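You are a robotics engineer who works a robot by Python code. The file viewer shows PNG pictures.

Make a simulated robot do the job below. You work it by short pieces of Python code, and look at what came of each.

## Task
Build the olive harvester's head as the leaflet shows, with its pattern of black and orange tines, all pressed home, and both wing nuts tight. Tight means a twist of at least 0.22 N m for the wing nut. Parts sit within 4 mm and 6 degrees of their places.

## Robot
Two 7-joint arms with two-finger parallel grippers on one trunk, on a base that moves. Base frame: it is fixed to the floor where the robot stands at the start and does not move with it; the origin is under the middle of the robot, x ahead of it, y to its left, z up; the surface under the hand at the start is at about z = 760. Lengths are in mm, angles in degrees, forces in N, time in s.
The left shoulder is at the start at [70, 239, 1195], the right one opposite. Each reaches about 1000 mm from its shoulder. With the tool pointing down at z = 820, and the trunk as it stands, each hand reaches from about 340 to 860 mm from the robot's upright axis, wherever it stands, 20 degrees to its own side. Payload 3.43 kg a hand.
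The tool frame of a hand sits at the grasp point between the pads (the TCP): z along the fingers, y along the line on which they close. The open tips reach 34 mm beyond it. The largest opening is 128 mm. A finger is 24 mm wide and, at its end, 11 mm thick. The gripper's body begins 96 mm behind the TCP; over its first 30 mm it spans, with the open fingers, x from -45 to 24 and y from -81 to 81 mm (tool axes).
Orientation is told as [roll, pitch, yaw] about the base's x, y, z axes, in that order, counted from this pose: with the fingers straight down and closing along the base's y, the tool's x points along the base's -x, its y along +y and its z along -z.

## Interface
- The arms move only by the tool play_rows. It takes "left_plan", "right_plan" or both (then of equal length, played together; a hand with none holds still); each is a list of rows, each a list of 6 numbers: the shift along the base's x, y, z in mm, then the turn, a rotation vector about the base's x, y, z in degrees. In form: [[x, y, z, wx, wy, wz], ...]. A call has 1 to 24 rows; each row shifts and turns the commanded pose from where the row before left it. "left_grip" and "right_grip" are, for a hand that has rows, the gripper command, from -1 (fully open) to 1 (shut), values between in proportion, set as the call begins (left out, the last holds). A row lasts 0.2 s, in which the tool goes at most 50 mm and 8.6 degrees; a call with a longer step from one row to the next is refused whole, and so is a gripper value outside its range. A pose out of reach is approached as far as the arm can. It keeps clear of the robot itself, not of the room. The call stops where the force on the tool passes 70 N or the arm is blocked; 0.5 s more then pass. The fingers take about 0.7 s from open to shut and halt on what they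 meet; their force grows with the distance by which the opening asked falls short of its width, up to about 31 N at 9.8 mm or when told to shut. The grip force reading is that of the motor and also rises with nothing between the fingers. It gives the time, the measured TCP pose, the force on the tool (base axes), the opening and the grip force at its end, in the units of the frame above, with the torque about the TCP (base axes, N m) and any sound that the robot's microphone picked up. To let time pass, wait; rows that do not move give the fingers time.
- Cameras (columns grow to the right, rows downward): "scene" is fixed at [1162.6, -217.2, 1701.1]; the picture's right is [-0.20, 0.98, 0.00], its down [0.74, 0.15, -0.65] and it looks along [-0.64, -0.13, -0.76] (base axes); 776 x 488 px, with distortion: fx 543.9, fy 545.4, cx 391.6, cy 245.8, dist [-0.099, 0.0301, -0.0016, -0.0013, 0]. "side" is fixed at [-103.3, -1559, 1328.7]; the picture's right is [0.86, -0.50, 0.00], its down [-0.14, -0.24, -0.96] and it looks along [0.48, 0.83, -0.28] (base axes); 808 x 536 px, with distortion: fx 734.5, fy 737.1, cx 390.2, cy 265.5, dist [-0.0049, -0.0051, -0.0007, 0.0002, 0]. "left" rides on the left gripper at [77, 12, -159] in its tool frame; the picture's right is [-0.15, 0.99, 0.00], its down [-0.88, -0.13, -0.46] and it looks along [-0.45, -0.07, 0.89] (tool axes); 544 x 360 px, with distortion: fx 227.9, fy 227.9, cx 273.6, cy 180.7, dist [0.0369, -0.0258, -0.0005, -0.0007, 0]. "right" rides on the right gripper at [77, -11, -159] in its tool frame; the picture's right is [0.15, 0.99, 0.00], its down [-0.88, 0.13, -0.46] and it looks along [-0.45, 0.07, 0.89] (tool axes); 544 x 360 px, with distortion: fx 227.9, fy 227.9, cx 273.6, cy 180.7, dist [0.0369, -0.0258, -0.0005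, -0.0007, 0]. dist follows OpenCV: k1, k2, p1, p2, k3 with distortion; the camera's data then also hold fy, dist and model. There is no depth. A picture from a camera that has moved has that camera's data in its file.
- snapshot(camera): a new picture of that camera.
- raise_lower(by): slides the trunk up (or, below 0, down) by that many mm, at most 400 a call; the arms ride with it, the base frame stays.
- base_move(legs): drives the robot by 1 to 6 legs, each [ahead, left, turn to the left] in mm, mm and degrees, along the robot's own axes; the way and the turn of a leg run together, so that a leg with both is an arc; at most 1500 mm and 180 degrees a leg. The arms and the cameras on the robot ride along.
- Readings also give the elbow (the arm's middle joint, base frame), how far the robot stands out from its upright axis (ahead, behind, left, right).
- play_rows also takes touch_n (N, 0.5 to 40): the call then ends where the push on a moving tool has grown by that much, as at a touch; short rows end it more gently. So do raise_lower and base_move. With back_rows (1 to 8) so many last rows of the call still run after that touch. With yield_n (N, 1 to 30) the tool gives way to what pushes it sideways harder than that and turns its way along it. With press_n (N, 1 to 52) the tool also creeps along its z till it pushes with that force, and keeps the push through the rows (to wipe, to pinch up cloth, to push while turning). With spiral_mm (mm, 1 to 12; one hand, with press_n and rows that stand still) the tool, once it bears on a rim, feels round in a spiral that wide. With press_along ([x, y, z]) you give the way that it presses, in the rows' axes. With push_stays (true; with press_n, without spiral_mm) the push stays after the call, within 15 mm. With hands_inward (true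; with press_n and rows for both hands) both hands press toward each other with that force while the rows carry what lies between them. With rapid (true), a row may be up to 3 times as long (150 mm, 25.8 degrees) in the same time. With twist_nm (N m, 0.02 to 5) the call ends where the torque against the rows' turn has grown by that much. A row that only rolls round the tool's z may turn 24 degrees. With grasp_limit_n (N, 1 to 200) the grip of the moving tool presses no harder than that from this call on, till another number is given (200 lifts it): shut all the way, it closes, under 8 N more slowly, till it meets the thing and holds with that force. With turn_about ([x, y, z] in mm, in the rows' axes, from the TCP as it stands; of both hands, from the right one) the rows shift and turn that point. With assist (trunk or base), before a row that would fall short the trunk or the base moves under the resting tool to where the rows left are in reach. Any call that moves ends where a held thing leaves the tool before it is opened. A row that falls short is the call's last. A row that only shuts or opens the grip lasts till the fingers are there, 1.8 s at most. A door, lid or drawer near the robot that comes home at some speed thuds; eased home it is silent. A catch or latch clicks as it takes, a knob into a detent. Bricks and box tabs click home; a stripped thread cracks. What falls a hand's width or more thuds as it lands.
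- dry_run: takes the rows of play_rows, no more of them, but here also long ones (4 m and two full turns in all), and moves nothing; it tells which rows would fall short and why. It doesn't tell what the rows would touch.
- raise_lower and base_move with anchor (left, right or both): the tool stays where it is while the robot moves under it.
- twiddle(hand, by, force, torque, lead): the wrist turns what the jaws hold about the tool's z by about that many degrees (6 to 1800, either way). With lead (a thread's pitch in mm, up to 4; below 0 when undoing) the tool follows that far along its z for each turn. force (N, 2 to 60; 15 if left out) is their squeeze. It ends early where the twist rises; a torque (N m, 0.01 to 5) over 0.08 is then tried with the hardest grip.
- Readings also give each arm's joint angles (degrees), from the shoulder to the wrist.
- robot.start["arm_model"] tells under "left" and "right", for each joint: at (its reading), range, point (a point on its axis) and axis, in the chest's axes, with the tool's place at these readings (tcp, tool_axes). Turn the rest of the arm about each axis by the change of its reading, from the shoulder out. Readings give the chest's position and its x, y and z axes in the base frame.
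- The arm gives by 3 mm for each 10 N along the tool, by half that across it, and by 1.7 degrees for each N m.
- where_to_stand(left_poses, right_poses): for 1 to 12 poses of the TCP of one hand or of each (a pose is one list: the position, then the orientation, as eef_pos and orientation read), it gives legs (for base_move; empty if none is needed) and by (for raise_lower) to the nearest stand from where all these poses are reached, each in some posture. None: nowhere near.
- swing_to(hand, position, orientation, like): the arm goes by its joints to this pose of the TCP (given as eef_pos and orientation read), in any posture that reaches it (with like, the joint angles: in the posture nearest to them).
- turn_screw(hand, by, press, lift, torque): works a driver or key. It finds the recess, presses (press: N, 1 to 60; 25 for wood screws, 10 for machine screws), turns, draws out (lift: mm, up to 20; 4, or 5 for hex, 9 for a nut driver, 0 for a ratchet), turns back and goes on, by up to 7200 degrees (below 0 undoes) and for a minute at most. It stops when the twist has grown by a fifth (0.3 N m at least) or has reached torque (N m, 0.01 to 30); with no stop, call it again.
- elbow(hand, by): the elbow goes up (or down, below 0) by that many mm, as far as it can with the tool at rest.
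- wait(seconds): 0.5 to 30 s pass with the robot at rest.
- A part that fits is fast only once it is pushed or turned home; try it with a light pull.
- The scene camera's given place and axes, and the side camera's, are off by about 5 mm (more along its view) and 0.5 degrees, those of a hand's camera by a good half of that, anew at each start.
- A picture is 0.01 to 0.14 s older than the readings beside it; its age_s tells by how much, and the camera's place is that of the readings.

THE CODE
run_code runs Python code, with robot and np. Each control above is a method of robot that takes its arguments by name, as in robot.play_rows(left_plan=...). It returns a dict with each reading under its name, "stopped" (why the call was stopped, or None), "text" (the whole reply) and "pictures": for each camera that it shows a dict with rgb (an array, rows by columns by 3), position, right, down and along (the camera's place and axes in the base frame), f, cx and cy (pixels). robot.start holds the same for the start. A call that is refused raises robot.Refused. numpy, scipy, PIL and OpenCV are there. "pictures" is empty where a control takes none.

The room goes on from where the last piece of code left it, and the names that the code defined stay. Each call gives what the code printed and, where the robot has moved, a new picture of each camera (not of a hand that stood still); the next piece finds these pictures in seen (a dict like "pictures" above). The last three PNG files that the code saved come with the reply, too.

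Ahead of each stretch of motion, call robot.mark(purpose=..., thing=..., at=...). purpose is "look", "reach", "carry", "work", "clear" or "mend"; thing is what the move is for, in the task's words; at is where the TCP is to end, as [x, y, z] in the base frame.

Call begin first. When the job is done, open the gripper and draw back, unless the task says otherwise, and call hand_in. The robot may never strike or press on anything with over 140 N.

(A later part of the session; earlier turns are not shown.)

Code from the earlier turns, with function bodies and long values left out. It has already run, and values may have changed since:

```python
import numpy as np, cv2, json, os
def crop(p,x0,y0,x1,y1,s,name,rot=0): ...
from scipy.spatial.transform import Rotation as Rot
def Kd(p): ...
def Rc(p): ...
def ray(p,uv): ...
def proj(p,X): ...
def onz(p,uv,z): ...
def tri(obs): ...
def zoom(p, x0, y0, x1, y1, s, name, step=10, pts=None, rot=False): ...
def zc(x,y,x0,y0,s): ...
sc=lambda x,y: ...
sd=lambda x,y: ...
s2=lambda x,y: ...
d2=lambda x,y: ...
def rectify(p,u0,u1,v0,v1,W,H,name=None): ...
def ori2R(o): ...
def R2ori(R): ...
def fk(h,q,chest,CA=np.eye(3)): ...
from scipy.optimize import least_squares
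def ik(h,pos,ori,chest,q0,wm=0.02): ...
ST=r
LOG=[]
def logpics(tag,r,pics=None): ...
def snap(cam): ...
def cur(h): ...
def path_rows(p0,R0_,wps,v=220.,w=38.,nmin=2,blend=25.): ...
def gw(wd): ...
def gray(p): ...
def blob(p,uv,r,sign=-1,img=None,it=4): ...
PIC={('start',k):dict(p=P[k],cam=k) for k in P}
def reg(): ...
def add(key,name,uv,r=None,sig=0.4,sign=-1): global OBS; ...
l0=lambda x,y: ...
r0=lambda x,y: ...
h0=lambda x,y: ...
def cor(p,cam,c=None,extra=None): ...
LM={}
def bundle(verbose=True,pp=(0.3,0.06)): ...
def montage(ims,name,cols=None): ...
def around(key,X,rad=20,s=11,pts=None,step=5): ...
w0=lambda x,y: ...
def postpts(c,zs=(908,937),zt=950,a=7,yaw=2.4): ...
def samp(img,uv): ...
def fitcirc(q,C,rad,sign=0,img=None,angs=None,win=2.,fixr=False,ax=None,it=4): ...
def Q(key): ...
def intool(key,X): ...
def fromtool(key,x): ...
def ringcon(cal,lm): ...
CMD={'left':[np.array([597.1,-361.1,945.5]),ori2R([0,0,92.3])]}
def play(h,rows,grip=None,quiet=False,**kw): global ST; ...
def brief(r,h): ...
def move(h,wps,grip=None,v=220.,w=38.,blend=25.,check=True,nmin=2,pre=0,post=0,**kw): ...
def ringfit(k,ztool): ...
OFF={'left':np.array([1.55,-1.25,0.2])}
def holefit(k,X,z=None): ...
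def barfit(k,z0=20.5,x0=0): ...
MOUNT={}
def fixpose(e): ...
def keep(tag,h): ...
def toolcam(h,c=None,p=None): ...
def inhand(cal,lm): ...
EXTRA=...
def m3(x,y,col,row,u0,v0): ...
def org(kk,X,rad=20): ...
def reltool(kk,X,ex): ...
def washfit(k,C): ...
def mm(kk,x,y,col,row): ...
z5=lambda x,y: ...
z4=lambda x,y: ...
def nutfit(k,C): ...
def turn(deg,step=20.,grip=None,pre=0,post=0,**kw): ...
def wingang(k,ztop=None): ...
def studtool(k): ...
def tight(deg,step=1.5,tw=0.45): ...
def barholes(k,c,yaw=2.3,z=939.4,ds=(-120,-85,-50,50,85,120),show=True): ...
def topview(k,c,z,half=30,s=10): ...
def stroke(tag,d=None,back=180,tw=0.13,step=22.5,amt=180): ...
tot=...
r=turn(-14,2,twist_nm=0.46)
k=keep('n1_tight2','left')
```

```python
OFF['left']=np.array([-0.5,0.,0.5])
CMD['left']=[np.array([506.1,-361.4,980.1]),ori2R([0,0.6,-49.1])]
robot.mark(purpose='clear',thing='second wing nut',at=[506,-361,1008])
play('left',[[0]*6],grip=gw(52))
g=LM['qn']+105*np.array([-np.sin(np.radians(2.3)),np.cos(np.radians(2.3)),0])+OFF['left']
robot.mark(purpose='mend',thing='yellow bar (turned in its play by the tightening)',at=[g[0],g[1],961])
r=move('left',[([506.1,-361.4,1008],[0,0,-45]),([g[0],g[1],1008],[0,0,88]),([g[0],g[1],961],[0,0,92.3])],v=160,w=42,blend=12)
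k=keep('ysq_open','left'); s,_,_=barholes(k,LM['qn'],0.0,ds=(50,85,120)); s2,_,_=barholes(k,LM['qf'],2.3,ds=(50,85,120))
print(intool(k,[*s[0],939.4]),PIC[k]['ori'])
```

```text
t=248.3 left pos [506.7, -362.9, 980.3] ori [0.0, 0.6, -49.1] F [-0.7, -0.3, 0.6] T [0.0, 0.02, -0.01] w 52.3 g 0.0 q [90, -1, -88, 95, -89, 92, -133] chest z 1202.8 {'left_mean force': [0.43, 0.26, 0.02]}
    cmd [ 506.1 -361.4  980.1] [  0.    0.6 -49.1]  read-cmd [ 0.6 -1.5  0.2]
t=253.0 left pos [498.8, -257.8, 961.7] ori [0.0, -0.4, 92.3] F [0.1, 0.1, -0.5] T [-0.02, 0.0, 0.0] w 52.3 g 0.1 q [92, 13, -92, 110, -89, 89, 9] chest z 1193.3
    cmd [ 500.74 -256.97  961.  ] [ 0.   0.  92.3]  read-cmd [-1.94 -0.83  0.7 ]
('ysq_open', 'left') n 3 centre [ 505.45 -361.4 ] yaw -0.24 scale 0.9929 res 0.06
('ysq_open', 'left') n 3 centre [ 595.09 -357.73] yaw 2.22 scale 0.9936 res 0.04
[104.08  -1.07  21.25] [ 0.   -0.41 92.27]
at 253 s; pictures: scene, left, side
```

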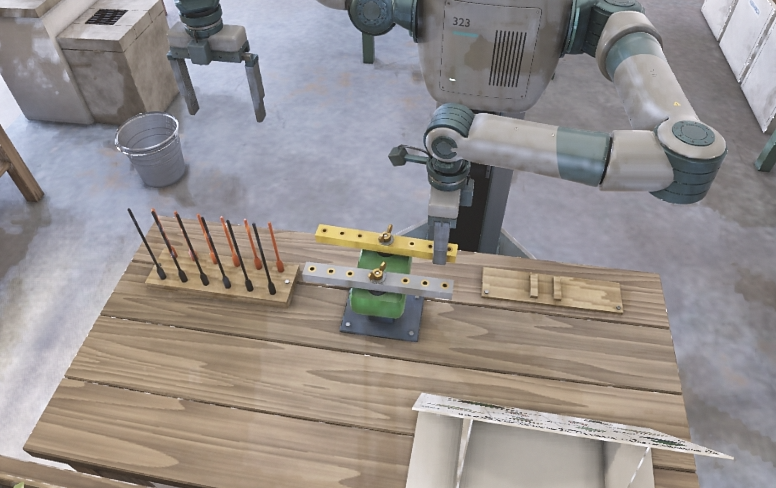

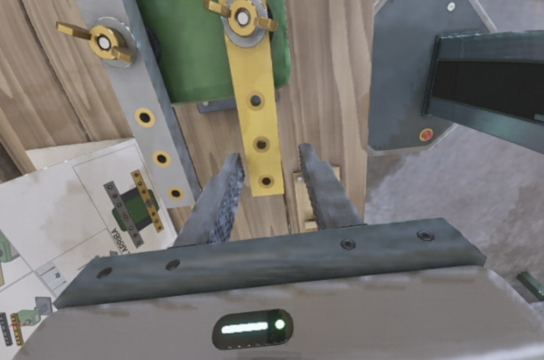

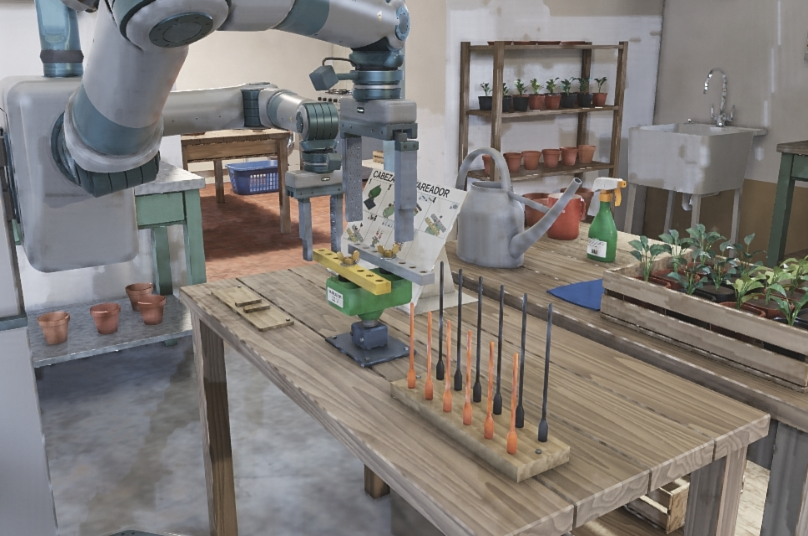

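```python
r=play('left',[[0]*6]*4,grip=1)
k=keep('ysq_shut','left'); barholes(k,LM['qn'],1.5,ds=(50,85,120)); barholes(k,LM['qf'],2.3,ds=(50,85,120));
```

```text
t=254.1 left pos [501.2, -257.1, 961.1] ori [-0.2, -0.2, 92.9] F [2.0, 1.5, 0.0] T [-0.04, -0.03, 0.22] w 29.7 g 31.0 q [92, 13, -92, 110, -89, 88, 10] chest z 1193.3 {'left_mean force': [2.35, 0.99, -0.11]}
    cmd [ 500.74 -256.97  961.  ] [ 0.   0.  92.3]  read-cmd [ 0.46 -0.13  0.1 ]
('ysq_shut', 'left') n 3 centre [ 505.65 -361.03] yaw 2.45 scale 0.9974 res 0.04
('ysq_shut', 'left') n 3 centre [ 595.36 -357.03] yaw 2.23 scale 0.9962 res 0.03
at 254 s; pictures: scene, left, side
```

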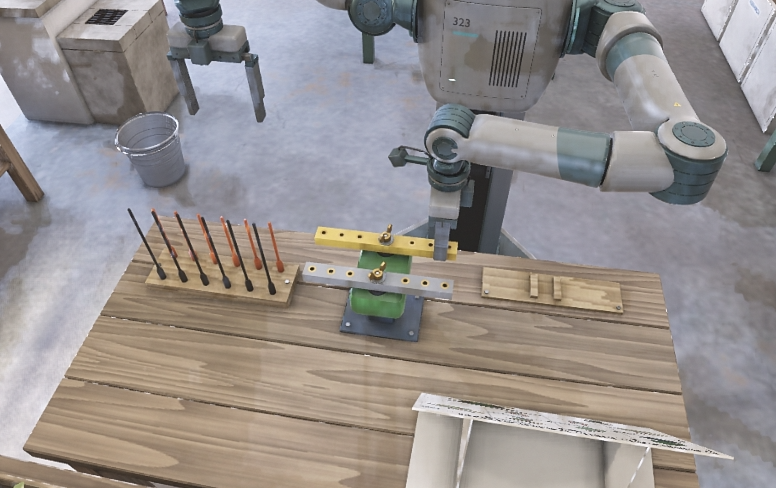

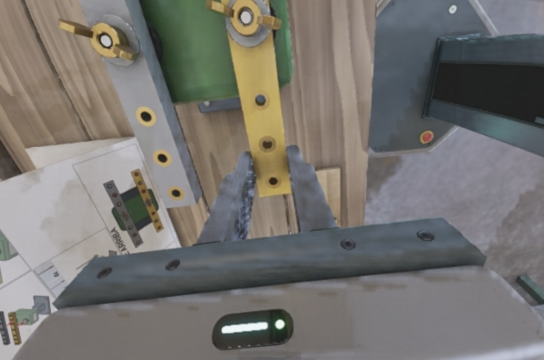

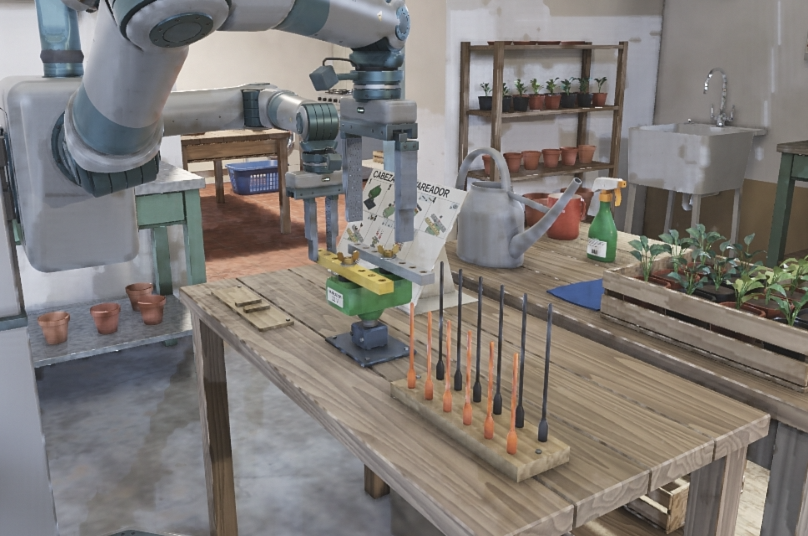

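```python
ch0=np.array(ST['chest position']); print(ch0, ST['right_joint angles'],ST['trunk travel left (down, up)'])
rp2=[[560,-593,905],[571,-842,905],[571,-842,1140],[511,-844,910],[501,-595,910],[507,-482,1100],[600,-478,1061],[507,-310,1110],[590,-238,1061],[590,-238,1180],[500,-242,1061],[500,-242,1180]]
for dy,dz in [(0,150),(0,250),(80,100),(80,180),(120,120)]:
    ch=ch0+[0,dy,dz]; print('shift',dy,dz)
    q=np.array(ST['right_joint angles'],float)
    for p in rp2:
        q,e=ik('right',np.array(p),[0,0,92],ch,q); print('  R',p,q.round(0),round(e,1),fk('right',q,ch)[2][3].round(0))
```

```text
[  15.5 -226.2 1193.3] [11.8, 117.2, -2.6, 126.1, 117.6, -82.4, 30.7] [-676.0, 264.0]
shift 0 150
  R [560, -593, 905] [ 59.  57. -79. 102.  71. -79. -47.] 0.0 [ 308. -805. 1217.]
  R [571, -842, 905] [ 60.  68. -79.  74.  84. -71. -85.] 0.0 [ 253. -847. 1255.]
  R [571, -842, 1140] [ 102.   73. -102.   83.   94.  -90.  -83.] 0.0 [ 234. -864. 1372.]
  R [511, -844, 910] [ 64.  76. -89.  86.  85. -66. -81.] 0.0 [ 205. -871. 1287.]
  R [501, -595, 910] [ 64.  63. -89. 113.  70. -74. -39.] 0.0 [ 282. -831. 1248.]
  R [507, -482, 1100] [  97.   53. -101.  124.   91.  -83.  -22.] 0.0 [ 364. -786. 1376.]
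  R [600, -478, 1061] [  92.   46. -101.  105.   89.  -81.  -32.] 0.0 [ 403. -748. 1352.]
  R [507, -310, 1110] [ 100.   29. -102.  119.   94.  -80.   -3.] 0.0 [ 468. -641. 1405.]
  R [590, -238, 1061] [  93.   17. -102.   97.   92.  -79.  -12.] 0.0 [ 500. -558. 1361.]
  R [590, -238, 1180] [ 106.   17. -102.   97.  105.  -81.  -15.] 0.0 [ 485. -557. 1458.]
  R [500, -242, 1061] [  94.   19. -102.  114.   89.  -78.    3.] 0.0 [ 496. -573. 1367.]
  R [500, -242, 1180] [ 108.   19. -100.  114.  104.  -79.   -1.] 0.0 [ 477. -575. 1471.]
shift 0 250
  R [560, -593, 905] [ 45.  51. -71.  92.  62. -74. -52.] 0.0 [ 297. -778. 1247.]
  R [571, -842, 905] [ 46.  59. -68.  63.  79. -66. -91.] 0.0 [ 267. -817. 1286.]
  R [571, -842, 1140] [ 81.  73. -89.  82.  89. -82. -83.] 0.0 [ 237. -863. 1422.]
  R [511, -844, 910] [ 51.  69. -84.  76.  83. -57. -84.] 0.0 [ 228. -851. 1331.]
  R [501, -595, 910] [ 49.  58. -83. 103.  62. -69. -43.] 0.0 [ 278. -809. 1283.]
  R [507, -482, 1100] [ 81.  52. -97. 121.  78. -81. -22.] 0.0 [ 365. -783. 1398.]
  R [600, -478, 1061] [ 78.  45. -97. 101.  79. -77. -33.] 0.0 [ 402. -741. 1377.]
  R [507, -310, 1110] [  86.   29. -102.  117.   81.  -79.   -3.] 0.0 [ 472. -640. 1413.]
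  R [590, -238, 1061] [  81.   16. -100.   94.   80.  -78.  -13.] 0.0 [ 495. -554. 1373.]
  R [590, -238, 1180] [  95.   17. -101.   98.   94.  -80.  -12.] 0.0 [ 499. -558. 1475.]
  R [500, -242, 1061] [  81.   19. -103.  110.   76.  -79.    2.] 0.0 [ 491. -572. 1371.]
  R [500, -242, 1180] [  96.   19. -102.  115.   91.  -79.    3.] 0.0 [ 495. -574. 1481.]
shift 80 100
  R [560, -593, 905] [ 62.  65. -77. 100.  77. -80. -57.] 0.0 [ 272. -758. 1204.]
  R [571, -842, 905] [ 67.  69. -81.  63.  89. -75. -99.] 0.0 [ 252. -772. 1229.]
  R [571, -842, 1140] [ 111.   71. -108.   67.   95.  -95.  -97.] 0.0 [ 240. -779. 1346.]
  R [511, -844, 910] [ 71.  78. -91.  76.  91. -71. -95.] 0.0 [ 195. -796. 1257.]
  R [501, -595, 910] [ 69.  72. -89. 111.  77. -75. -52.] 0.0 [ 234. -781. 1239.]
  R [507, -482, 1100] [ 106.   63. -104.  121.   97.  -87.  -34.] 0.0 [ 300. -749. 1351.]
  R [600, -478, 1061] [  99.   54. -103.  104.   94.  -84.  -43.] 0.0 [ 357. -710. 1333.]
  R [507, -310, 1110] [ 107.   40. -103.  122.  100.  -82.  -12.] 0.0 [ 418. -633. 1390.]
  R [590, -238, 1061] [  99.   27. -102.  104.   96.  -80.  -17.] 0.0 [ 473. -551. 1351.]
  R [590, -238, 1180] [ 113.   26. -103.  101.  110.  -84.  -21.] 0.0 [ 451. -545. 1443.]
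  R [500, -242, 1061] [ 100.   30. -103.  121.   94.  -79.   -3.] 0.0 [ 462. -572. 1358.]
  R [500, -242, 1180] [ 115.   30. -101.  118.  110.  -82.   -8.] 0.0 [ 433. -571. 1454.]
shift 80 180
  R [560, -593, 905] [ 49.  61. -69.  94.  70. -77. -60.] 0.0 [ 270. -741. 1230.]
  R [571, -842, 905] [  54.   63.  -71.   55.   85.  -71. -102.] 0.0 [ 266. -753. 1256.]
  R [571, -842, 1140] [ 95.  73. -98.  69.  93. -88. -97.] 0.0 [ 238. -783. 1386.]
  R [511, -844, 910] [ 59.  73. -86.  69.  91. -63. -97.] 0.0 [ 215. -784. 1299.]
  R [501, -595, 910] [ 57.  68. -84. 105.  71. -69. -52.] 0.0 [ 241. -769. 1274.]
  R [507, -482, 1100] [ 91.  63. -99. 121.  87. -83. -33.] 0.0 [ 305. -750. 1377.]
  R [600, -478, 1061] [ 87.  54. -98. 103.  86. -80. -42.] 0.0 [ 361. -709. 1358.]
  R [507, -310, 1110] [  95.   40. -102.  122.   89.  -81.  -10.] 0.0 [ 429. -634. 1402.]
  R [590, -238, 1061] [  89.   27. -101.  102.   87.  -79.  -16.] 0.0 [ 477. -550. 1363.]
  R [590, -238, 1180] [ 103.   27. -102.  103.  100.  -81.  -18.] 0.0 [ 468. -550. 1461.]
  R [500, -242, 1061] [  89.   30. -102.  120.   83.  -79.   -2.] 0.0 [ 467. -572. 1365.]
  R [500, -242, 1180] [ 105.   31. -102.  120.   99.  -80.   -4.] 0.0 [ 455. -573. 1469.]
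shift 120 120
  R [560, -593, 905] [ 56.  66. -71.  95.  76. -79. -64.] 0.0 [ 256. -722. 1212.]
  R [571, -842, 905] [  63.   66.  -77.   51.   89.  -75. -108.] 0.0 [ 268. -721. 1231.]
  R [571, -842, 1140] [ 106.   70. -105.   58.   95.  -93. -105.] 0.0 [ 251. -736. 1356.]
  R [511, -844, 910] [  68.   76.  -89.   65.   94.  -69. -103.] 0.0 [ 208. -751. 1264.]
  R [501, -595, 910] [ 65.  74. -86. 106.  77. -73. -58.] 0.0 [ 218. -746. 1254.]
  R [507, -482, 1100] [ 102.   67. -102.  120.   94.  -87.  -40.] 0.0 [ 273. -726. 1351.]
  R [600, -478, 1061] [  96.   58. -101.  102.   92.  -83.  -48.] 0.0 [ 338. -687. 1336.]
  R [507, -310, 1110] [ 104.   46. -103.  123.   97.  -82.  -16.] 0.0 [ 396. -627. 1388.]
  R [590, -238, 1061] [  97.   32. -102.  106.   93.  -80.  -20.] 0.0 [ 459. -545. 1352.]
  R [590, -238, 1180] [ 111.   32. -104.  104.  107.  -84.  -23.] 0.0 [ 440. -540. 1445.]
  R [500, -242, 1061] [  97.   36. -103.  123.   91.  -80.   -6.] 0.0 [ 444. -570. 1356.]
  R [500, -242, 1180] [ 113.   36. -102.  121.  107.  -82.  -10.] 0.0 [ 420. -568. 1453.]
at 254 s; pictures: none, as the robot has not moved
```

```python
q=np.array([75,60,-88,105,80,-82,-47.])
for p in [[561,-593,1100]]+rp2:
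    q,e=ik('right',np.array(p),[0,0,92],ch0,q); print('  R',p,q.round(0),round(e,1),fk('right',q,ch0)[2][3].round(0))
robot.mark(purpose='clear',thing='yellow bar',at=[470,60,1060])
play('left',[[0]*6],grip=gw(52))
r=move('left',[([500.7,-257,1010],None),([470,60,1060],[0,0,92.3])],grip=None)
for n in LM:
    if n[:2] in('bt','ot'): print(n,LM[n])
```

```text
R [561, -593, 1100] [ 121.   58. -110.  106.  107.  -92.  -46.] 0.0 [ 303. -811. 1315.]
  R [560, -593, 905] [  91.   61. -100.  110.   88.  -81.  -43.] 0.0 [ 317. -822. 1195.]
  R [571, -842, 905] [ 88.  73. -96.  82.  91. -82. -83.] 0.0 [ 237. -864. 1186.]
  R [571, -842, 1140] [ 129.   67. -118.   76.  102. -101.  -86.] 0.0 [ 241. -847. 1304.]
  R [511, -844, 910] [ 89.  81. -97.  93.  90. -82. -80.] 0.0 [ 178. -882. 1190.]
  R [501, -595, 910] [ 90.  67. -99. 121.  86. -83. -38.] 0.0 [ 278. -845. 1192.]
  R [507, -482, 1100] [ 121.   51. -106.  119.  111.  -88.  -27.] 0.0 [ 339. -775. 1338.]
  R [600, -478, 1061] [ 112.   44. -106.  104.  105.  -86.  -36.] 0.0 [ 388. -741. 1312.]
  R [507, -310, 1110] [ 118.   28. -102.  114.  114.  -82.  -10.] 0.0 [ 429. -638. 1377.]
  R [590, -238, 1061] [ 110.   17. -102.   96.  109.  -82.  -16.] 0.0 [ 477. -555. 1333.]
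  R [590, -238, 1180] [ 122.   15. -103.   88.  121.  -88.  -23.] 0.0 [ 443. -543. 1412.]
  R [500, -242, 1061] [ 112.   19. -101.  113.  109.  -79.   -2.] 0.0 [ 467. -574. 1349.]
  R [500, -242, 1180] [124.  19. -98. 105. 122. -85. -10.] 0.0 [ 427. -572. 1425.]
t=254.7 left pos [499.9, -258.9, 961.1] ori [-0.1, -0.4, 92.4] F [0.2, -0.7, 0.3] T [-0.01, 0.0, 0.0] w 51.7 g 0.1 q [92, 13, -92, 110, -89, 89, 9] chest z 1193.3 {'left_mean force': [1.26, 0.56, -0.05]}
    cmd [ 500.74 -256.97  961.  ] [ 0.   0.  92.3]  read-cmd [-0.84 -1.93  0.1 ]
t=257.3 left pos [469.9, 58.1, 1060.9] ori [-0.2, 0.0, 92.3] F [-0.8, 0.8, 0.3] T [-0.04, 0.0, -0.01] w 51.7 g 0.0 q [99, 58, -83, 128, -77, 99, -16] chest z 1193.1
    cmd [ 470.   60. 1060.] [ 0.   0.  92.3]  read-cmd [-0.1 -1.9  0.9]
bt0 [ 570.59 -843.67  990.78]
bt1 [ 568.79 -793.65  991.26]
bt2 [ 566.41 -744.22  990.31]
bt3 [ 564.77 -694.05  990.71]
bt4 [ 562.29 -644.24  990.26]
bt5 [ 561.1  -593.63  990.55]
ot0 [ 511.44 -846.19  930.83]
ot1 [ 509.58 -796.4   930.71]
ot2 [ 507.03 -746.56  930.81]
ot3 [ 504.73 -696.63  930.75]
ot4 [ 502.78 -646.57  930.74]
ot5 [ 501.12 -596.58  930.84]
at 257 s; pictures: scene, left, side
```

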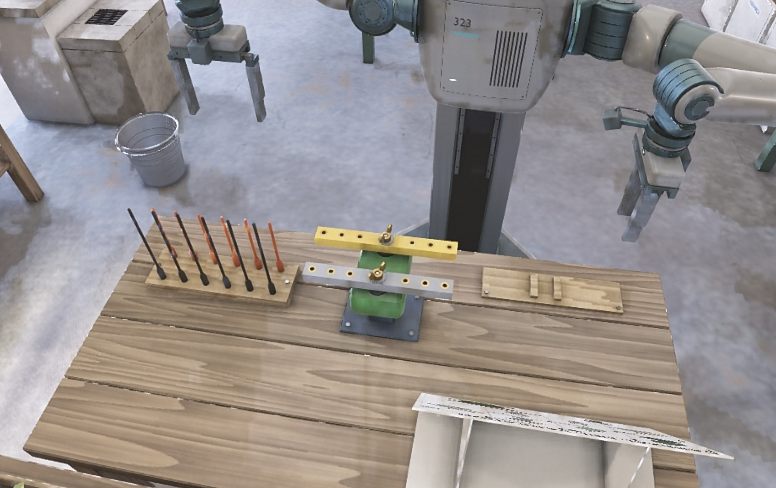

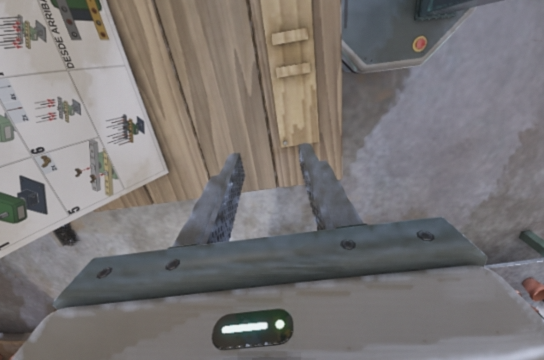

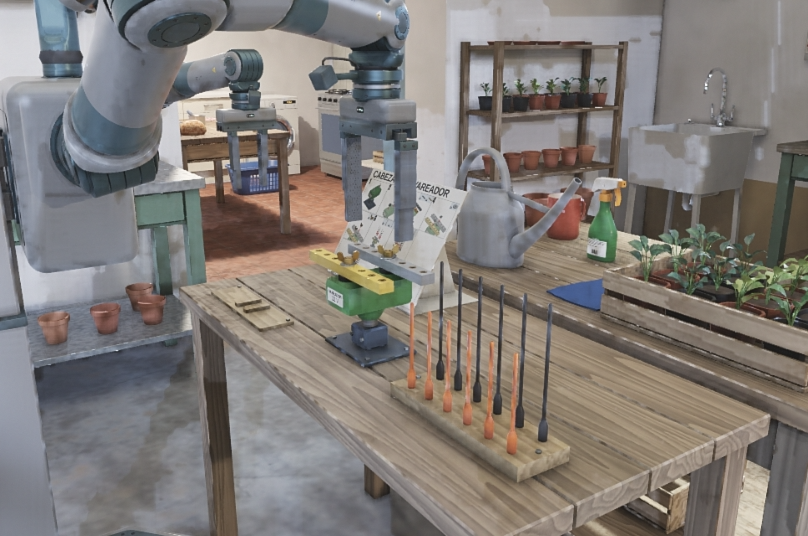

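```python
robot.mark(purpose='reach',thing='black tine for the grey bar',at=[561,-594,905])
r=robot.swing_to(hand='right',position=[561,-594,1090],orientation=[0,0,92.3],like=[118,58,-108,106,105,-91,-46]); ST=r; brief(r,'right')
CMD['right']=[np.array([561,-594,1090.]),ori2R([0,0,92.3])]
k=keep('r_hover','right')
zoom(PIC[k]['p'],150,0,400,240,5,'a.png',pts=proj(Q(k),np.array([LM[n] for n in LM if n[:2] in('bt','ot')])));
```

```text
t=263.8 right pos [562.3, -594.9, 1089.9] ori [0.0, 0.0, 92.3] F [-0.9, -0.4, -0.1] T [-0.02, 0.0, 0.02] w 128.1 g 0.0 q [117, 60, -106, 108, 105, -93, -46] chest z 1195.7
at 264 s; pictures: scene, right, side, a.png
```

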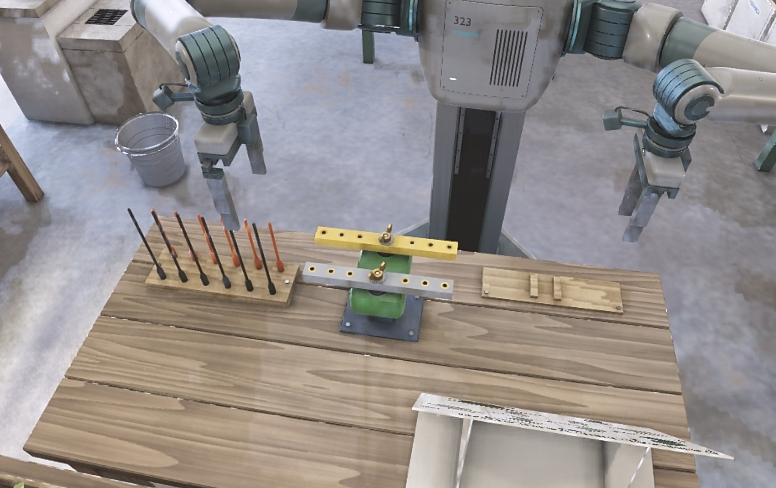

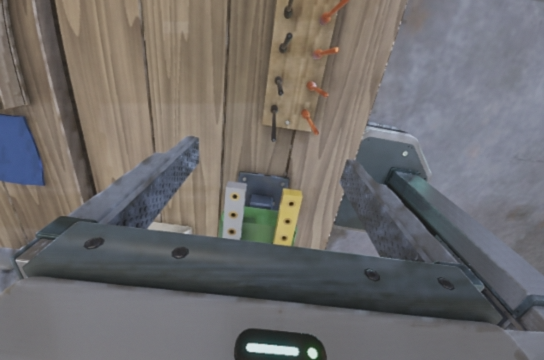

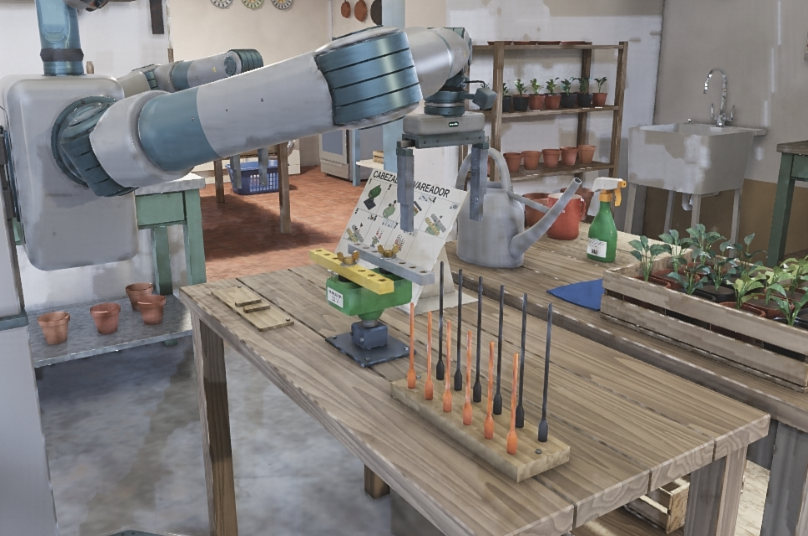

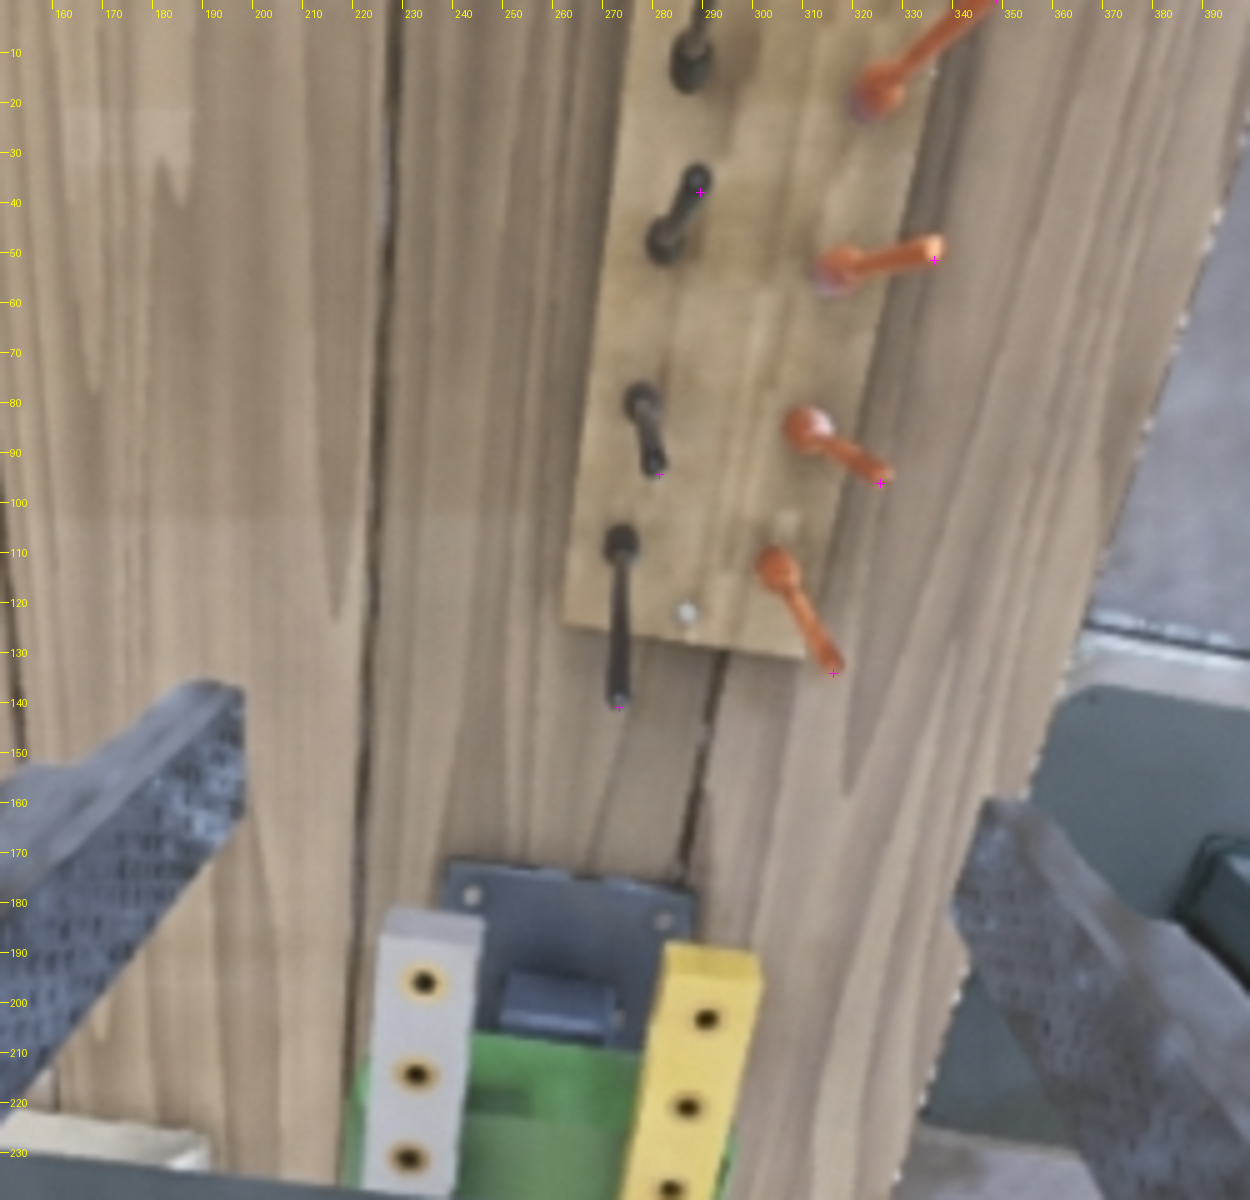

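```python
mp,mR=MOUNT['left']; Mm=np.diag([1,-1,1.])
MOUNT['right']=(np.array([mp[0],-11.5,mp[2]]),np.diag([-1,1,1.])@mR@Mm)
print(MOUNT['right'][1]*100)
for e in LOG:
    if e['cam']=='right': fixpose(e)
def uu(yaw): return np.array([-np.sin(np.radians(yaw)),np.cos(np.radians(yaw)),0])
DS=[-120,-85,-50,50,85,120]
for i,d in enumerate(DS):
    LM['G%d'%(i+1)]=np.r_[LM['qf'][:2],939.4]+d*uu(2.23); LM['Y%d'%(i+1)]=np.r_[LM['qn'][:2],939.4]+d*uu(2.45)
e=dict(tag='built',cam='scene',p=snap('scene')); LOG.append(e); PIC[('built','scene')]=e; kS2=('built','scene')
kY=('ysq_shut','left'); kr=('r_hover','right')
for a in'GY':
    for i in range(1,7):
        n=a+str(i); add(kS2,n,proj(Q(kS2),LM[n]),4,.3)
        if i>=4: add(kY,n,proj(Q(kY),holefit(kY,LM[n])[0]),sig=.3)
zr=lambda x,y: zc(x,y,150,0,5)
for n,u in dict(G1=(424,983),G2=(416,1075),G3=(409,1159),Y1=(707,1020),Y2=(688,1108)).items(): add(kr,n,zr(*u),4.5,.3)
for n,u in dict(bt5=(619,698),bt4=(654,465),bt3=(697,179),ot5=(835,665),ot4=(882,475),ot3=(933,247),pA=(472,895)).items(): add(kr,n,zr(*u),sig=.6)
def barcon(cal,lm):
    o=[]
    for a,qn_ in(('G','qf'),('Y','qn')):
        X=np.array([lm[a+str(i)] for i in range(1,7)]); c=X.mean(0); u=(X[5]-X[0]); u/=np.linalg.norm(u)
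        o+=[(X-c-np.outer(DS,u)).ravel()/0.1,(c-lm[qn_])[:2]/0.3,(X[:,2]-939.5)/0.5]
    return np.concatenate(o)
EXTRA.append(barcon)
ex=bundle(pp=(0.5,0.08))
for n in LM:
    if n[:2] in('bt','ot') or n[0] in 'GY' or n in('qf','qn'): print(n,LM[n])
for n in['bt5']: print(n,reltool(kr,LM[n],ex))
```

```text
[[ 14.6   98.93   0.04]
 [-88.06  13.02 -45.56]
 [-45.07   6.62  89.02]]
Traceback (most recent call last):
  File "code79", line 27, in <module>
    ex=bundle(pp=(0.5,0.08))
  File "code12", line 83, in bundle
    r=least_squares(f,x0,loss='soft_l1',f_scale=2.,x_scale='jac',max_nfev=30)
  File "code12", line 81, in f
    for g in EXTRA: res.append(np.ravel(g(cal,lm)))
                                        ~^^^^^^^^
  File "code79", line 23, in barcon
    X=np.array([lm[a+str(i)] for i in range(1,7)]); c=X.mean(0); u=(X[5]-X[0]); u/=np.linalg.norm(u)
                ~~^^^^^^^^^^
KeyError: 'Y3'
at 264 s; pictures: none, as the robot has not moved
```

```python
add(kr,'Y3',zr(671,1189),3.5,.8)
ex=bundle(pp=(0.5,0.08))
for n in LM:
    if n[:2] in('bt','ot') or n[0] in 'GY' or n in('qf','qn'): print(n,LM[n])
for n in['bt5']: print(n,reltool(kr,LM[n],ex))
```

```text
scene [ 2.58  2.61 -8.58  0.29 -0.21  0.04] +- [1.94 2.38 1.   0.13 0.1  0.06]
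side [ 0.28  2.6   1.12 -0.02  0.08  0.16] +- [2.33 2.54 3.65 0.1  0.09 0.16]
left [ 1.3  -0.03 -3.08 -0.15  0.37  0.1 ] +- [0.27 0.63 0.48 0.09 0.07 0.06]
right [ 1.98  0.92  4.89  0.19 -0.01 -0.25] +- [1.02 1.17 1.13 0.15 0.12 0.11]
('built', 'scene') rms 0.04 [] 
('grey_held', 'left') rms 0.09 [] [-0.13  0.02 -0.02 -0.01 -0.   -0.01]
('grey_hover', 'left') rms 0.11 [] [ 0.35 -0.26  0.42  0.02 -0.    0.07]
('grey_over', 'left') rms 0.21 [] [ 0.26  0.57 -0.01 -0.05  0.02  0.02]
('leaf', 'left') rms 0.07 [] [ 0.07  0.25  0.19 -0.04  0.01  0.  ]
('r_hover', 'right') rms 0.13 [] [ 0.12  0.26  0.03 -0.05  0.02 -0.01]
('ring1_down', 'left') rms 0.14 [] [-0.01 -0.41  0.04  0.03 -0.   -0.04]
('ring1_held', 'left') rms 0.09 [] [-0.29  0.   -0.22  0.01  0.   -0.07]
('ring1_hover', 'left') rms 0.08 [] [-0.28 -0.12 -0.18  0.01 -0.03 -0.01]
('ring1_over', 'left') rms 0.27 [] [-0.16  0.27  0.33 -0.03 -0.03  0.05]
('ring1_way', 'left') rms 0.11 [] [ 0.27  0.31 -0.05 -0.04  0.03  0.01]
('ring2_down2', 'left') rms 0.13 [] [ 0.4  -0.12 -0.06  0.01  0.03 -0.01]
('ring2_hover', 'left') rms 0.05 [] [ 0.22 -0.12  0.17  0.02  0.04  0.  ]
('ring2_over', 'left') rms 0.27 [] [-0.72 -0.05 -0.42  0.01 -0.08 -0.01]
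('start', 'left') rms 0.13 [] [ 0.22  0.18 -0.26 -0.    0.06  0.01]
('start', 'right') rms 0.17 [] [-0.01 -0.2   0.07  0.08 -0.02 -0.02]
('start', 'scene') rms 0.15 [] 
('start', 'side') rms 0.19 [] 
('ysq_shut', 'left') rms 0.06 [] [ 0.08 -0.44 -0.22  0.04  0.    0.01]
bt0 [ 570.73 -844.11  991.49]
bt1 [ 568.91 -794.05  991.95]
bt2 [ 566.53 -744.58  990.98]
bt3 [ 565.01 -694.27  991.36]
bt4 [ 562.76 -644.17  990.94]
bt5 [ 560.89 -594.07  991.12]
ot0 [ 511.55 -846.72  931.5 ]
ot1 [ 509.68 -796.89  931.35]
ot2 [ 507.12 -747.    931.43]
ot3 [ 504.94 -697.33  931.35]
ot4 [ 502.52 -647.03  931.37]
ot5 [ 500.82 -597.11  931.44]
qf [ 595.43 -358.07  936.84]
qn [ 505.54 -361.85  936.85]
G1 [ 600.19 -477.85  939.45]
Y1 [ 510.94 -481.67  939.48]
G2 [ 598.79 -442.87  939.47]
Y2 [ 509.4  -446.71  939.47]
G3 [ 597.39 -407.9   939.48]
Y3 [ 507.84 -411.74  939.48]
G4 [ 593.4  -307.97  939.53]
Y4 [ 503.41 -311.83  939.48]
G5 [ 592.01 -273.    939.55]
Y5 [ 501.88 -276.87  939.48]
G6 [ 590.62 -238.05  939.56]
Y6 [ 500.33 -241.91  939.47]
bt5 [-0.86  1.09 98.46]
at 264 s; pictures: none, as the robot has not moved
```

```python
OFF['right']=np.array([-0.9,0.8,0.])
for a in('bt','ot'):
    X=np.array([LM[a+str(i)] for i in range(6)]); c=X.mean(0)
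    for i in range(6): LM[a+'p'+str(i)]=c+(i-2.5)*50*uu(2.4)
t=LM['btp5']+OFF['right']
r=move('right',[([t[0],t[1],1030],None),([t[0],t[1],908],[0,0,92.3])],v=150,grip=gw(28),blend=10)
k0=keep('b1_open','right')
tcR=toolcam('right')
zoom(PIC[k0]['p'],230,90,320,240,6,'a.png',pts=proj(tcR,np.array([[0,0,z] for z in(125,95,60,34,0,-30)])));
```

```text
t=266.0 right pos [559.4, -593.1, 908.8] ori [0.2, 0.0, 92.4] F [0.8, 0.2, 0.3] T [0.02, 0.01, 0.03] w 28.1 g 0.2 q [101, 60, -113, 111, 90, -76, -43] chest z 1196.2
    cmd [ 559.67 -593.52  908.  ] [ 0.   0.  92.3]  read-cmd [-0.27  0.42  0.8 ]
at 266 s; pictures: scene, right, side, a.png
```

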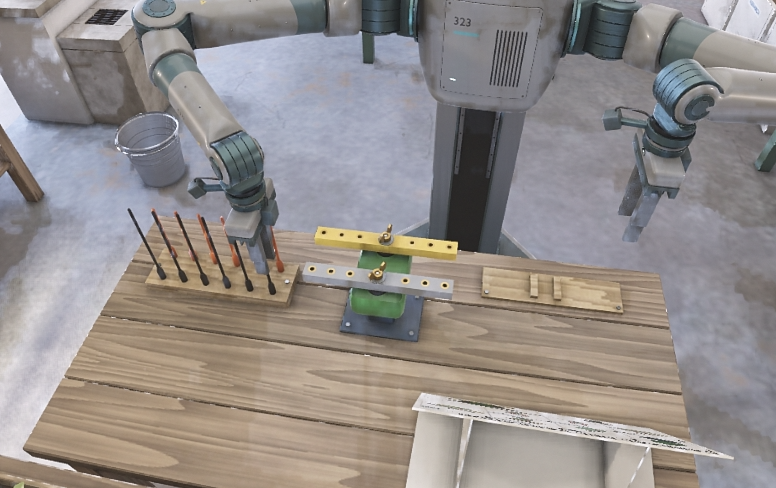

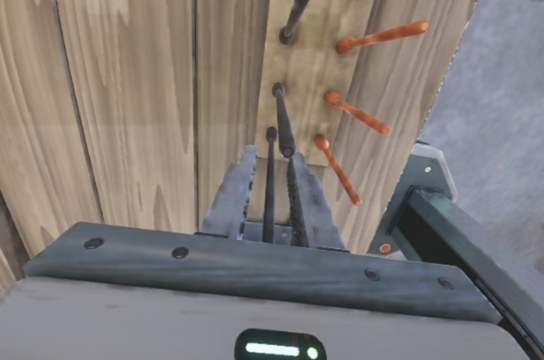

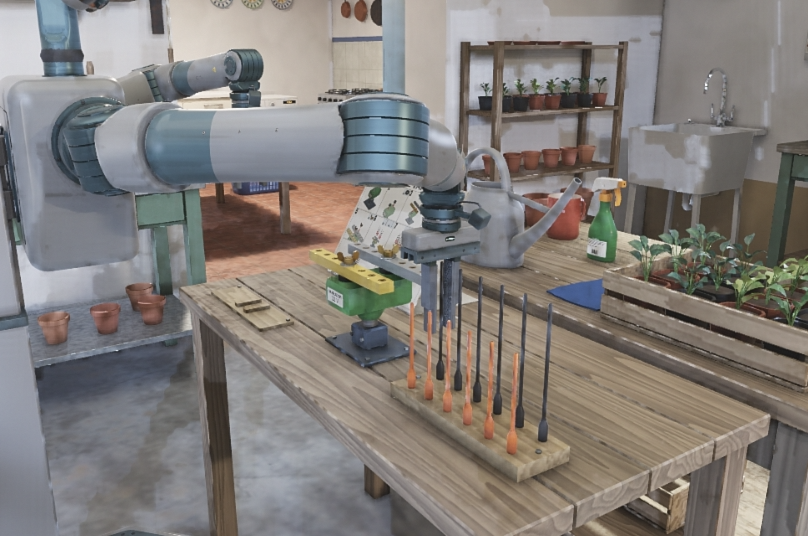

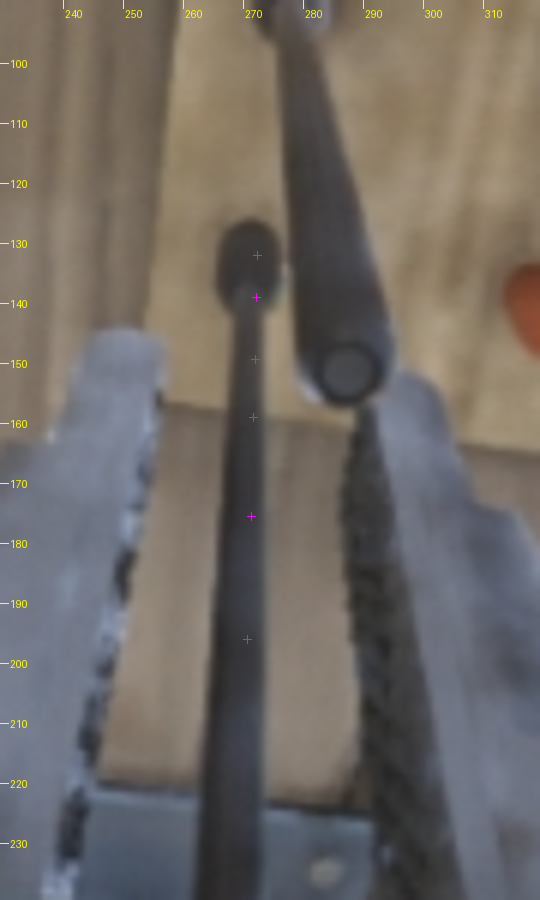

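```python
play('right',[[1.0,0,0,0,0,0],[0]*6,[0]*6],grip=1)
k1=keep('b1_held','right')
robot.mark(purpose='carry',thing='black tine for the grey bar',at=[590.6,-238,1064])
r=play('right',[[0,0,4,0,0,0],[0,0,7,0,0,0],[0,0,9,0,0,0],[0,0,10,0,0,0]],touch_n=15)
k2=keep('b1_lift','right')
pts=proj(tcR,np.array([[0,0,z] for z in(140,125,95,60,34,0,-30)]))
montage([zoom(PIC[kk]['p'],245,105,305,225,7,None,pts=pts) for kk in(k1,k2)]+[zoom(snap('side'),420,330,470,400,12,None,5)],'a.png')
```

```text
t=266.6 right pos [560.1, -593.2, 907.4] ori [0.1, 0.0, 92.4] F [0.6, -0.1, -0.2] T [0.03, -0.06, -0.01] w 4.9 g 30.5 q [103, 60, -115, 111, 92, -75, -43] chest z 1189.3 {'right_mean force': [0.77, -0.13, 0.38]}
    cmd [ 560.67 -593.52  908.  ] [ 0.   0.  92.3]  read-cmd [-0.57  0.32 -0.6 ]
t=268.4 right pos [561.7, -593.5, 937.5] ori [0.2, 0.0, 92.4] F [-0.6, 0.3, 0.1] T [0.02, 0.01, -0.01] w 4.9 g 30.1 q [106, 60, -114, 111, 94, -78, -44] chest z 1189.3
    cmd [ 560.67 -593.52  938.  ] [ 0.   0.  92.3]  read-cmd [ 1.03  0.02 -0.5 ]
at 268 s; pictures: scene, right, side, a.png
```

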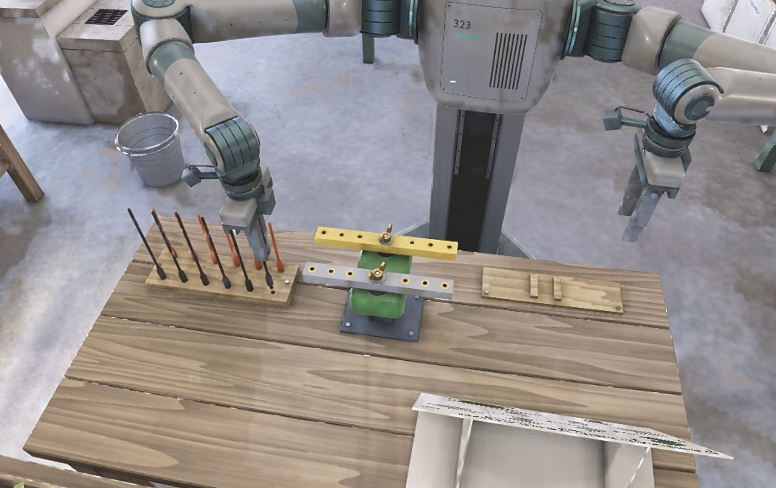

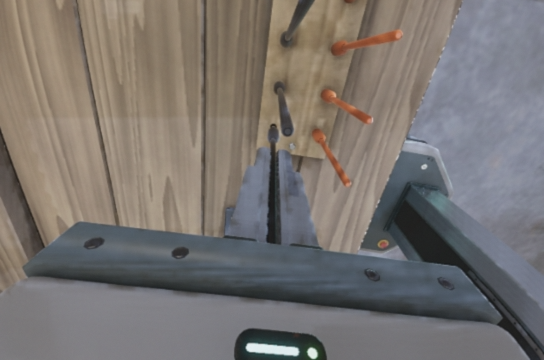

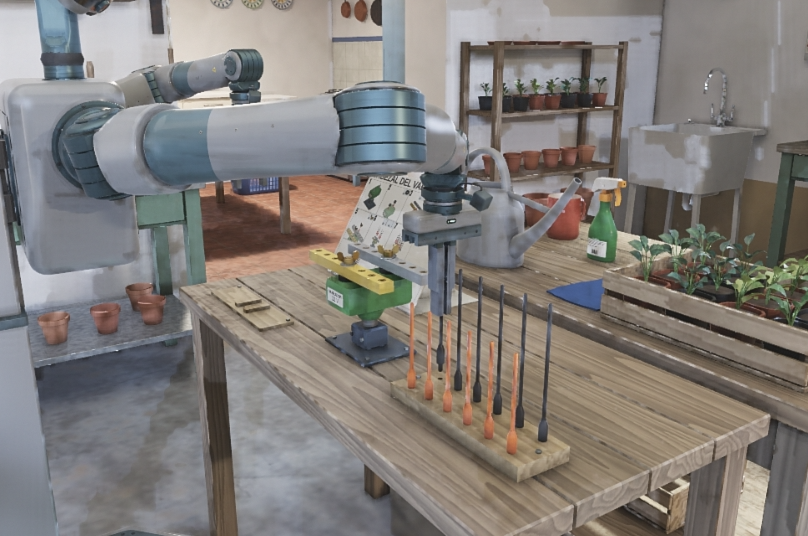

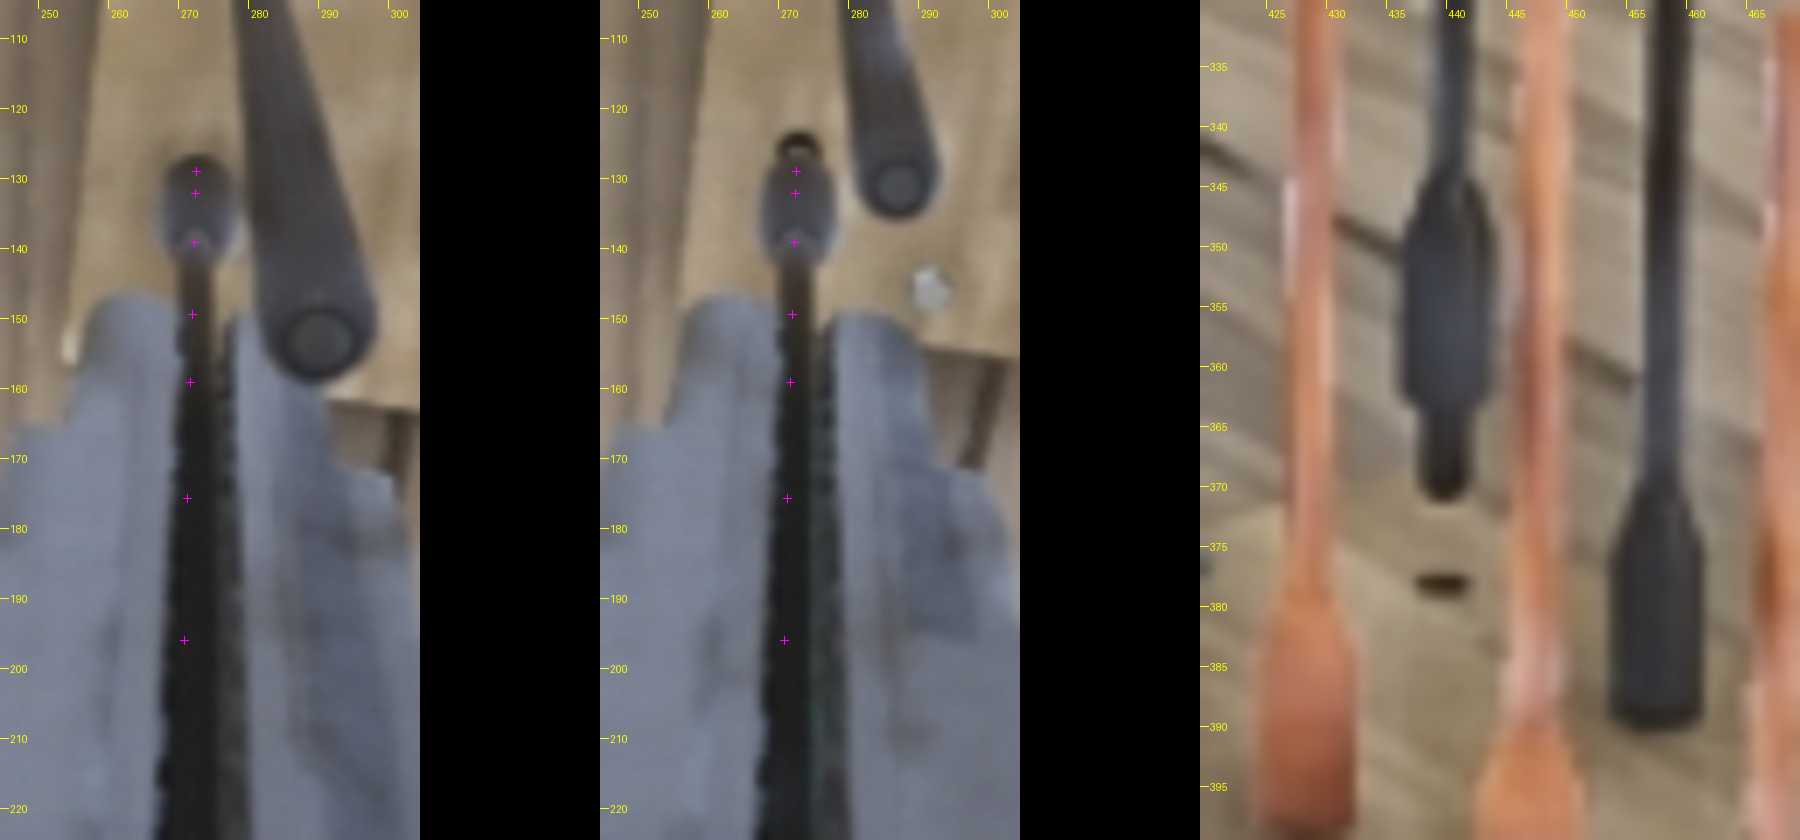

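```python
def tinefit(k,zb,orange=False,x0=(0,0),verbose=True):
    """ferrule's bottom centre in tool axes, from its outline"""
    rgb=PIC[k]['p']['rgb'].astype(float); q=dict(tcR); q['rgb']=rgb
    img=gray(rgb) if not orange else rgb[...,1]/(rgb[...,0]+5)*200
    c=np.array([x0[0],x0[1],zb],float)
    for it in range(3):
        t=np.linspace(-2.6,2.6,53); ys=[];ws=[]
        for z in np.arange(zb-18,zb-1,2.):
            e=[]
            for sg in(1,-1):
                I=samp(img,proj(q,np.array([[c[0],c[1]+sg*(7+tt),z] for tt in t]))); G=np.maximum(np.gradient(I),0); W=np.maximum(G-.6*G.max(),0)+1e-9
                e.append((W*t).sum()/W.sum())
            ys.append((e[0]-e[1])/2); ws.append(14+e[0]+e[1])
        c[1]+=np.median(ys); rad=np.median(ws)/2; xs=[]
        for a in np.radians(np.arange(-45,46,7.5)):
            d=np.array([np.cos(a),np.sin(a),0]); I=samp(img,proj(q,c+np.outer(7+t,d))); G=np.maximum(np.gradient(I),0); W=np.maximum(G-.6*G.max(),0)+1e-9
            xs.append((W*t).sum()/W.sum()/np.cos(a))
        c[0]+=np.median(xs)
    if verbose: print('tine in tool',c,'rad %.2f  sd y %.2f x %.2f'%(rad,np.std(ys),np.std(xs)))
    return c
T0=tinefit(k1,124); tinefit(k2,124); tinefit(k0,125)
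t=LM['G6']
r=move('right',[([561,-591,1055],None),([590,-505,1120],None),([t[0],t[1],1120],None),([t[0],t[1],1090],[0,0,92.3])],blend=22)
k=keep('b1_over','right')
def holes_in_tool(k,names,target):
    """fit the picture's pose to the visible holes; return the target hole in tool axes"""
    q=Q(k); obs=[]
    for n in names:
        uv=proj(q,LM[n])
        if not(10<uv[0]<534 and 8<uv[1]<215): continue
        try: C,rad,rms=holefit(k,LM[n])
        except Exception: continue
        if 3.3<rad<4.5 and rms<0.25 and np.linalg.norm(C-LM[n])<4: obs.append((n,proj(q,C)))
    X=np.array([LM[n] for n,_ in obs]); uv=np.array([u for _,u in obs]); e=PIC[k]; R0_=ori2R(e['ori'])
    def tf(x,X): return (X-e['pos']-x[:3])@(Rot.from_rotvec(np.radians(x[3:])).as_matrix()@R0_)
    f=lambda x: np.r_[(proj(tcR,tf(x,X))-uv).ravel()/0.15,x[:3]/np.array([2,2,.8]),x[3:]/np.array([.12,.12,.2])]
    s=least_squares(f,np.zeros(6)); h=tf(s.x,LM[target])
    print('holes',[n for n,_ in obs],'rms %.2f'%np.sqrt(np.mean((s.fun[:-6]*.15)**2)),'pose corr',s.x,'->',target,h)
    return h
FREE=['G%d'%i for i in range(1,7)]+['Y%d'%i for i in range(1,7)]
H=holes_in_tool(k,[n for n in FREE if n!='G6'],'G6'); tinefit(k,124)
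montage([zoom(PIC[k]['p'],250,105,296,160,12,None,5,pts=proj(tcR,np.array([H,T0])))],'a.png')
```

```text
tine in tool [ -0.01   0.36 124.  ] rad 5.92  sd y 0.14 x 0.19
tine in tool [  3.24   0.48 124.  ] rad 6.37  sd y 0.07 x 1.29
tine in tool [  0.1   -1.81 125.  ] rad 6.48  sd y 0.03 x 0.26
t=272.2 right pos [590.7, -236.4, 1088.0] ori [0.2, 0.0, 92.4] F [0.8, -0.3, 0.3] T [0.01, -0.03, 0.03] w 4.9 g 31.0 q [115, 17, -103, 95, 113, -82, -18] chest z 1190.1
    cmd [ 590.62 -238.05 1090.  ] [ 0.   0.  92.3]  read-cmd [ 0.08  1.65 -2.  ]
holes ['G4', 'G5', 'Y4', 'Y5', 'Y6'] rms 0.08 pose corr [ 0.41  0.08  0.23  0.01 -0.01 -0.03] -> G6 [  0.39   0.48 149.62]
tine in tool [  0.23   0.73 124.  ] rad 6.58  sd y 0.14 x 1.04
at 272 s; pictures: scene, right, side, a.png
```

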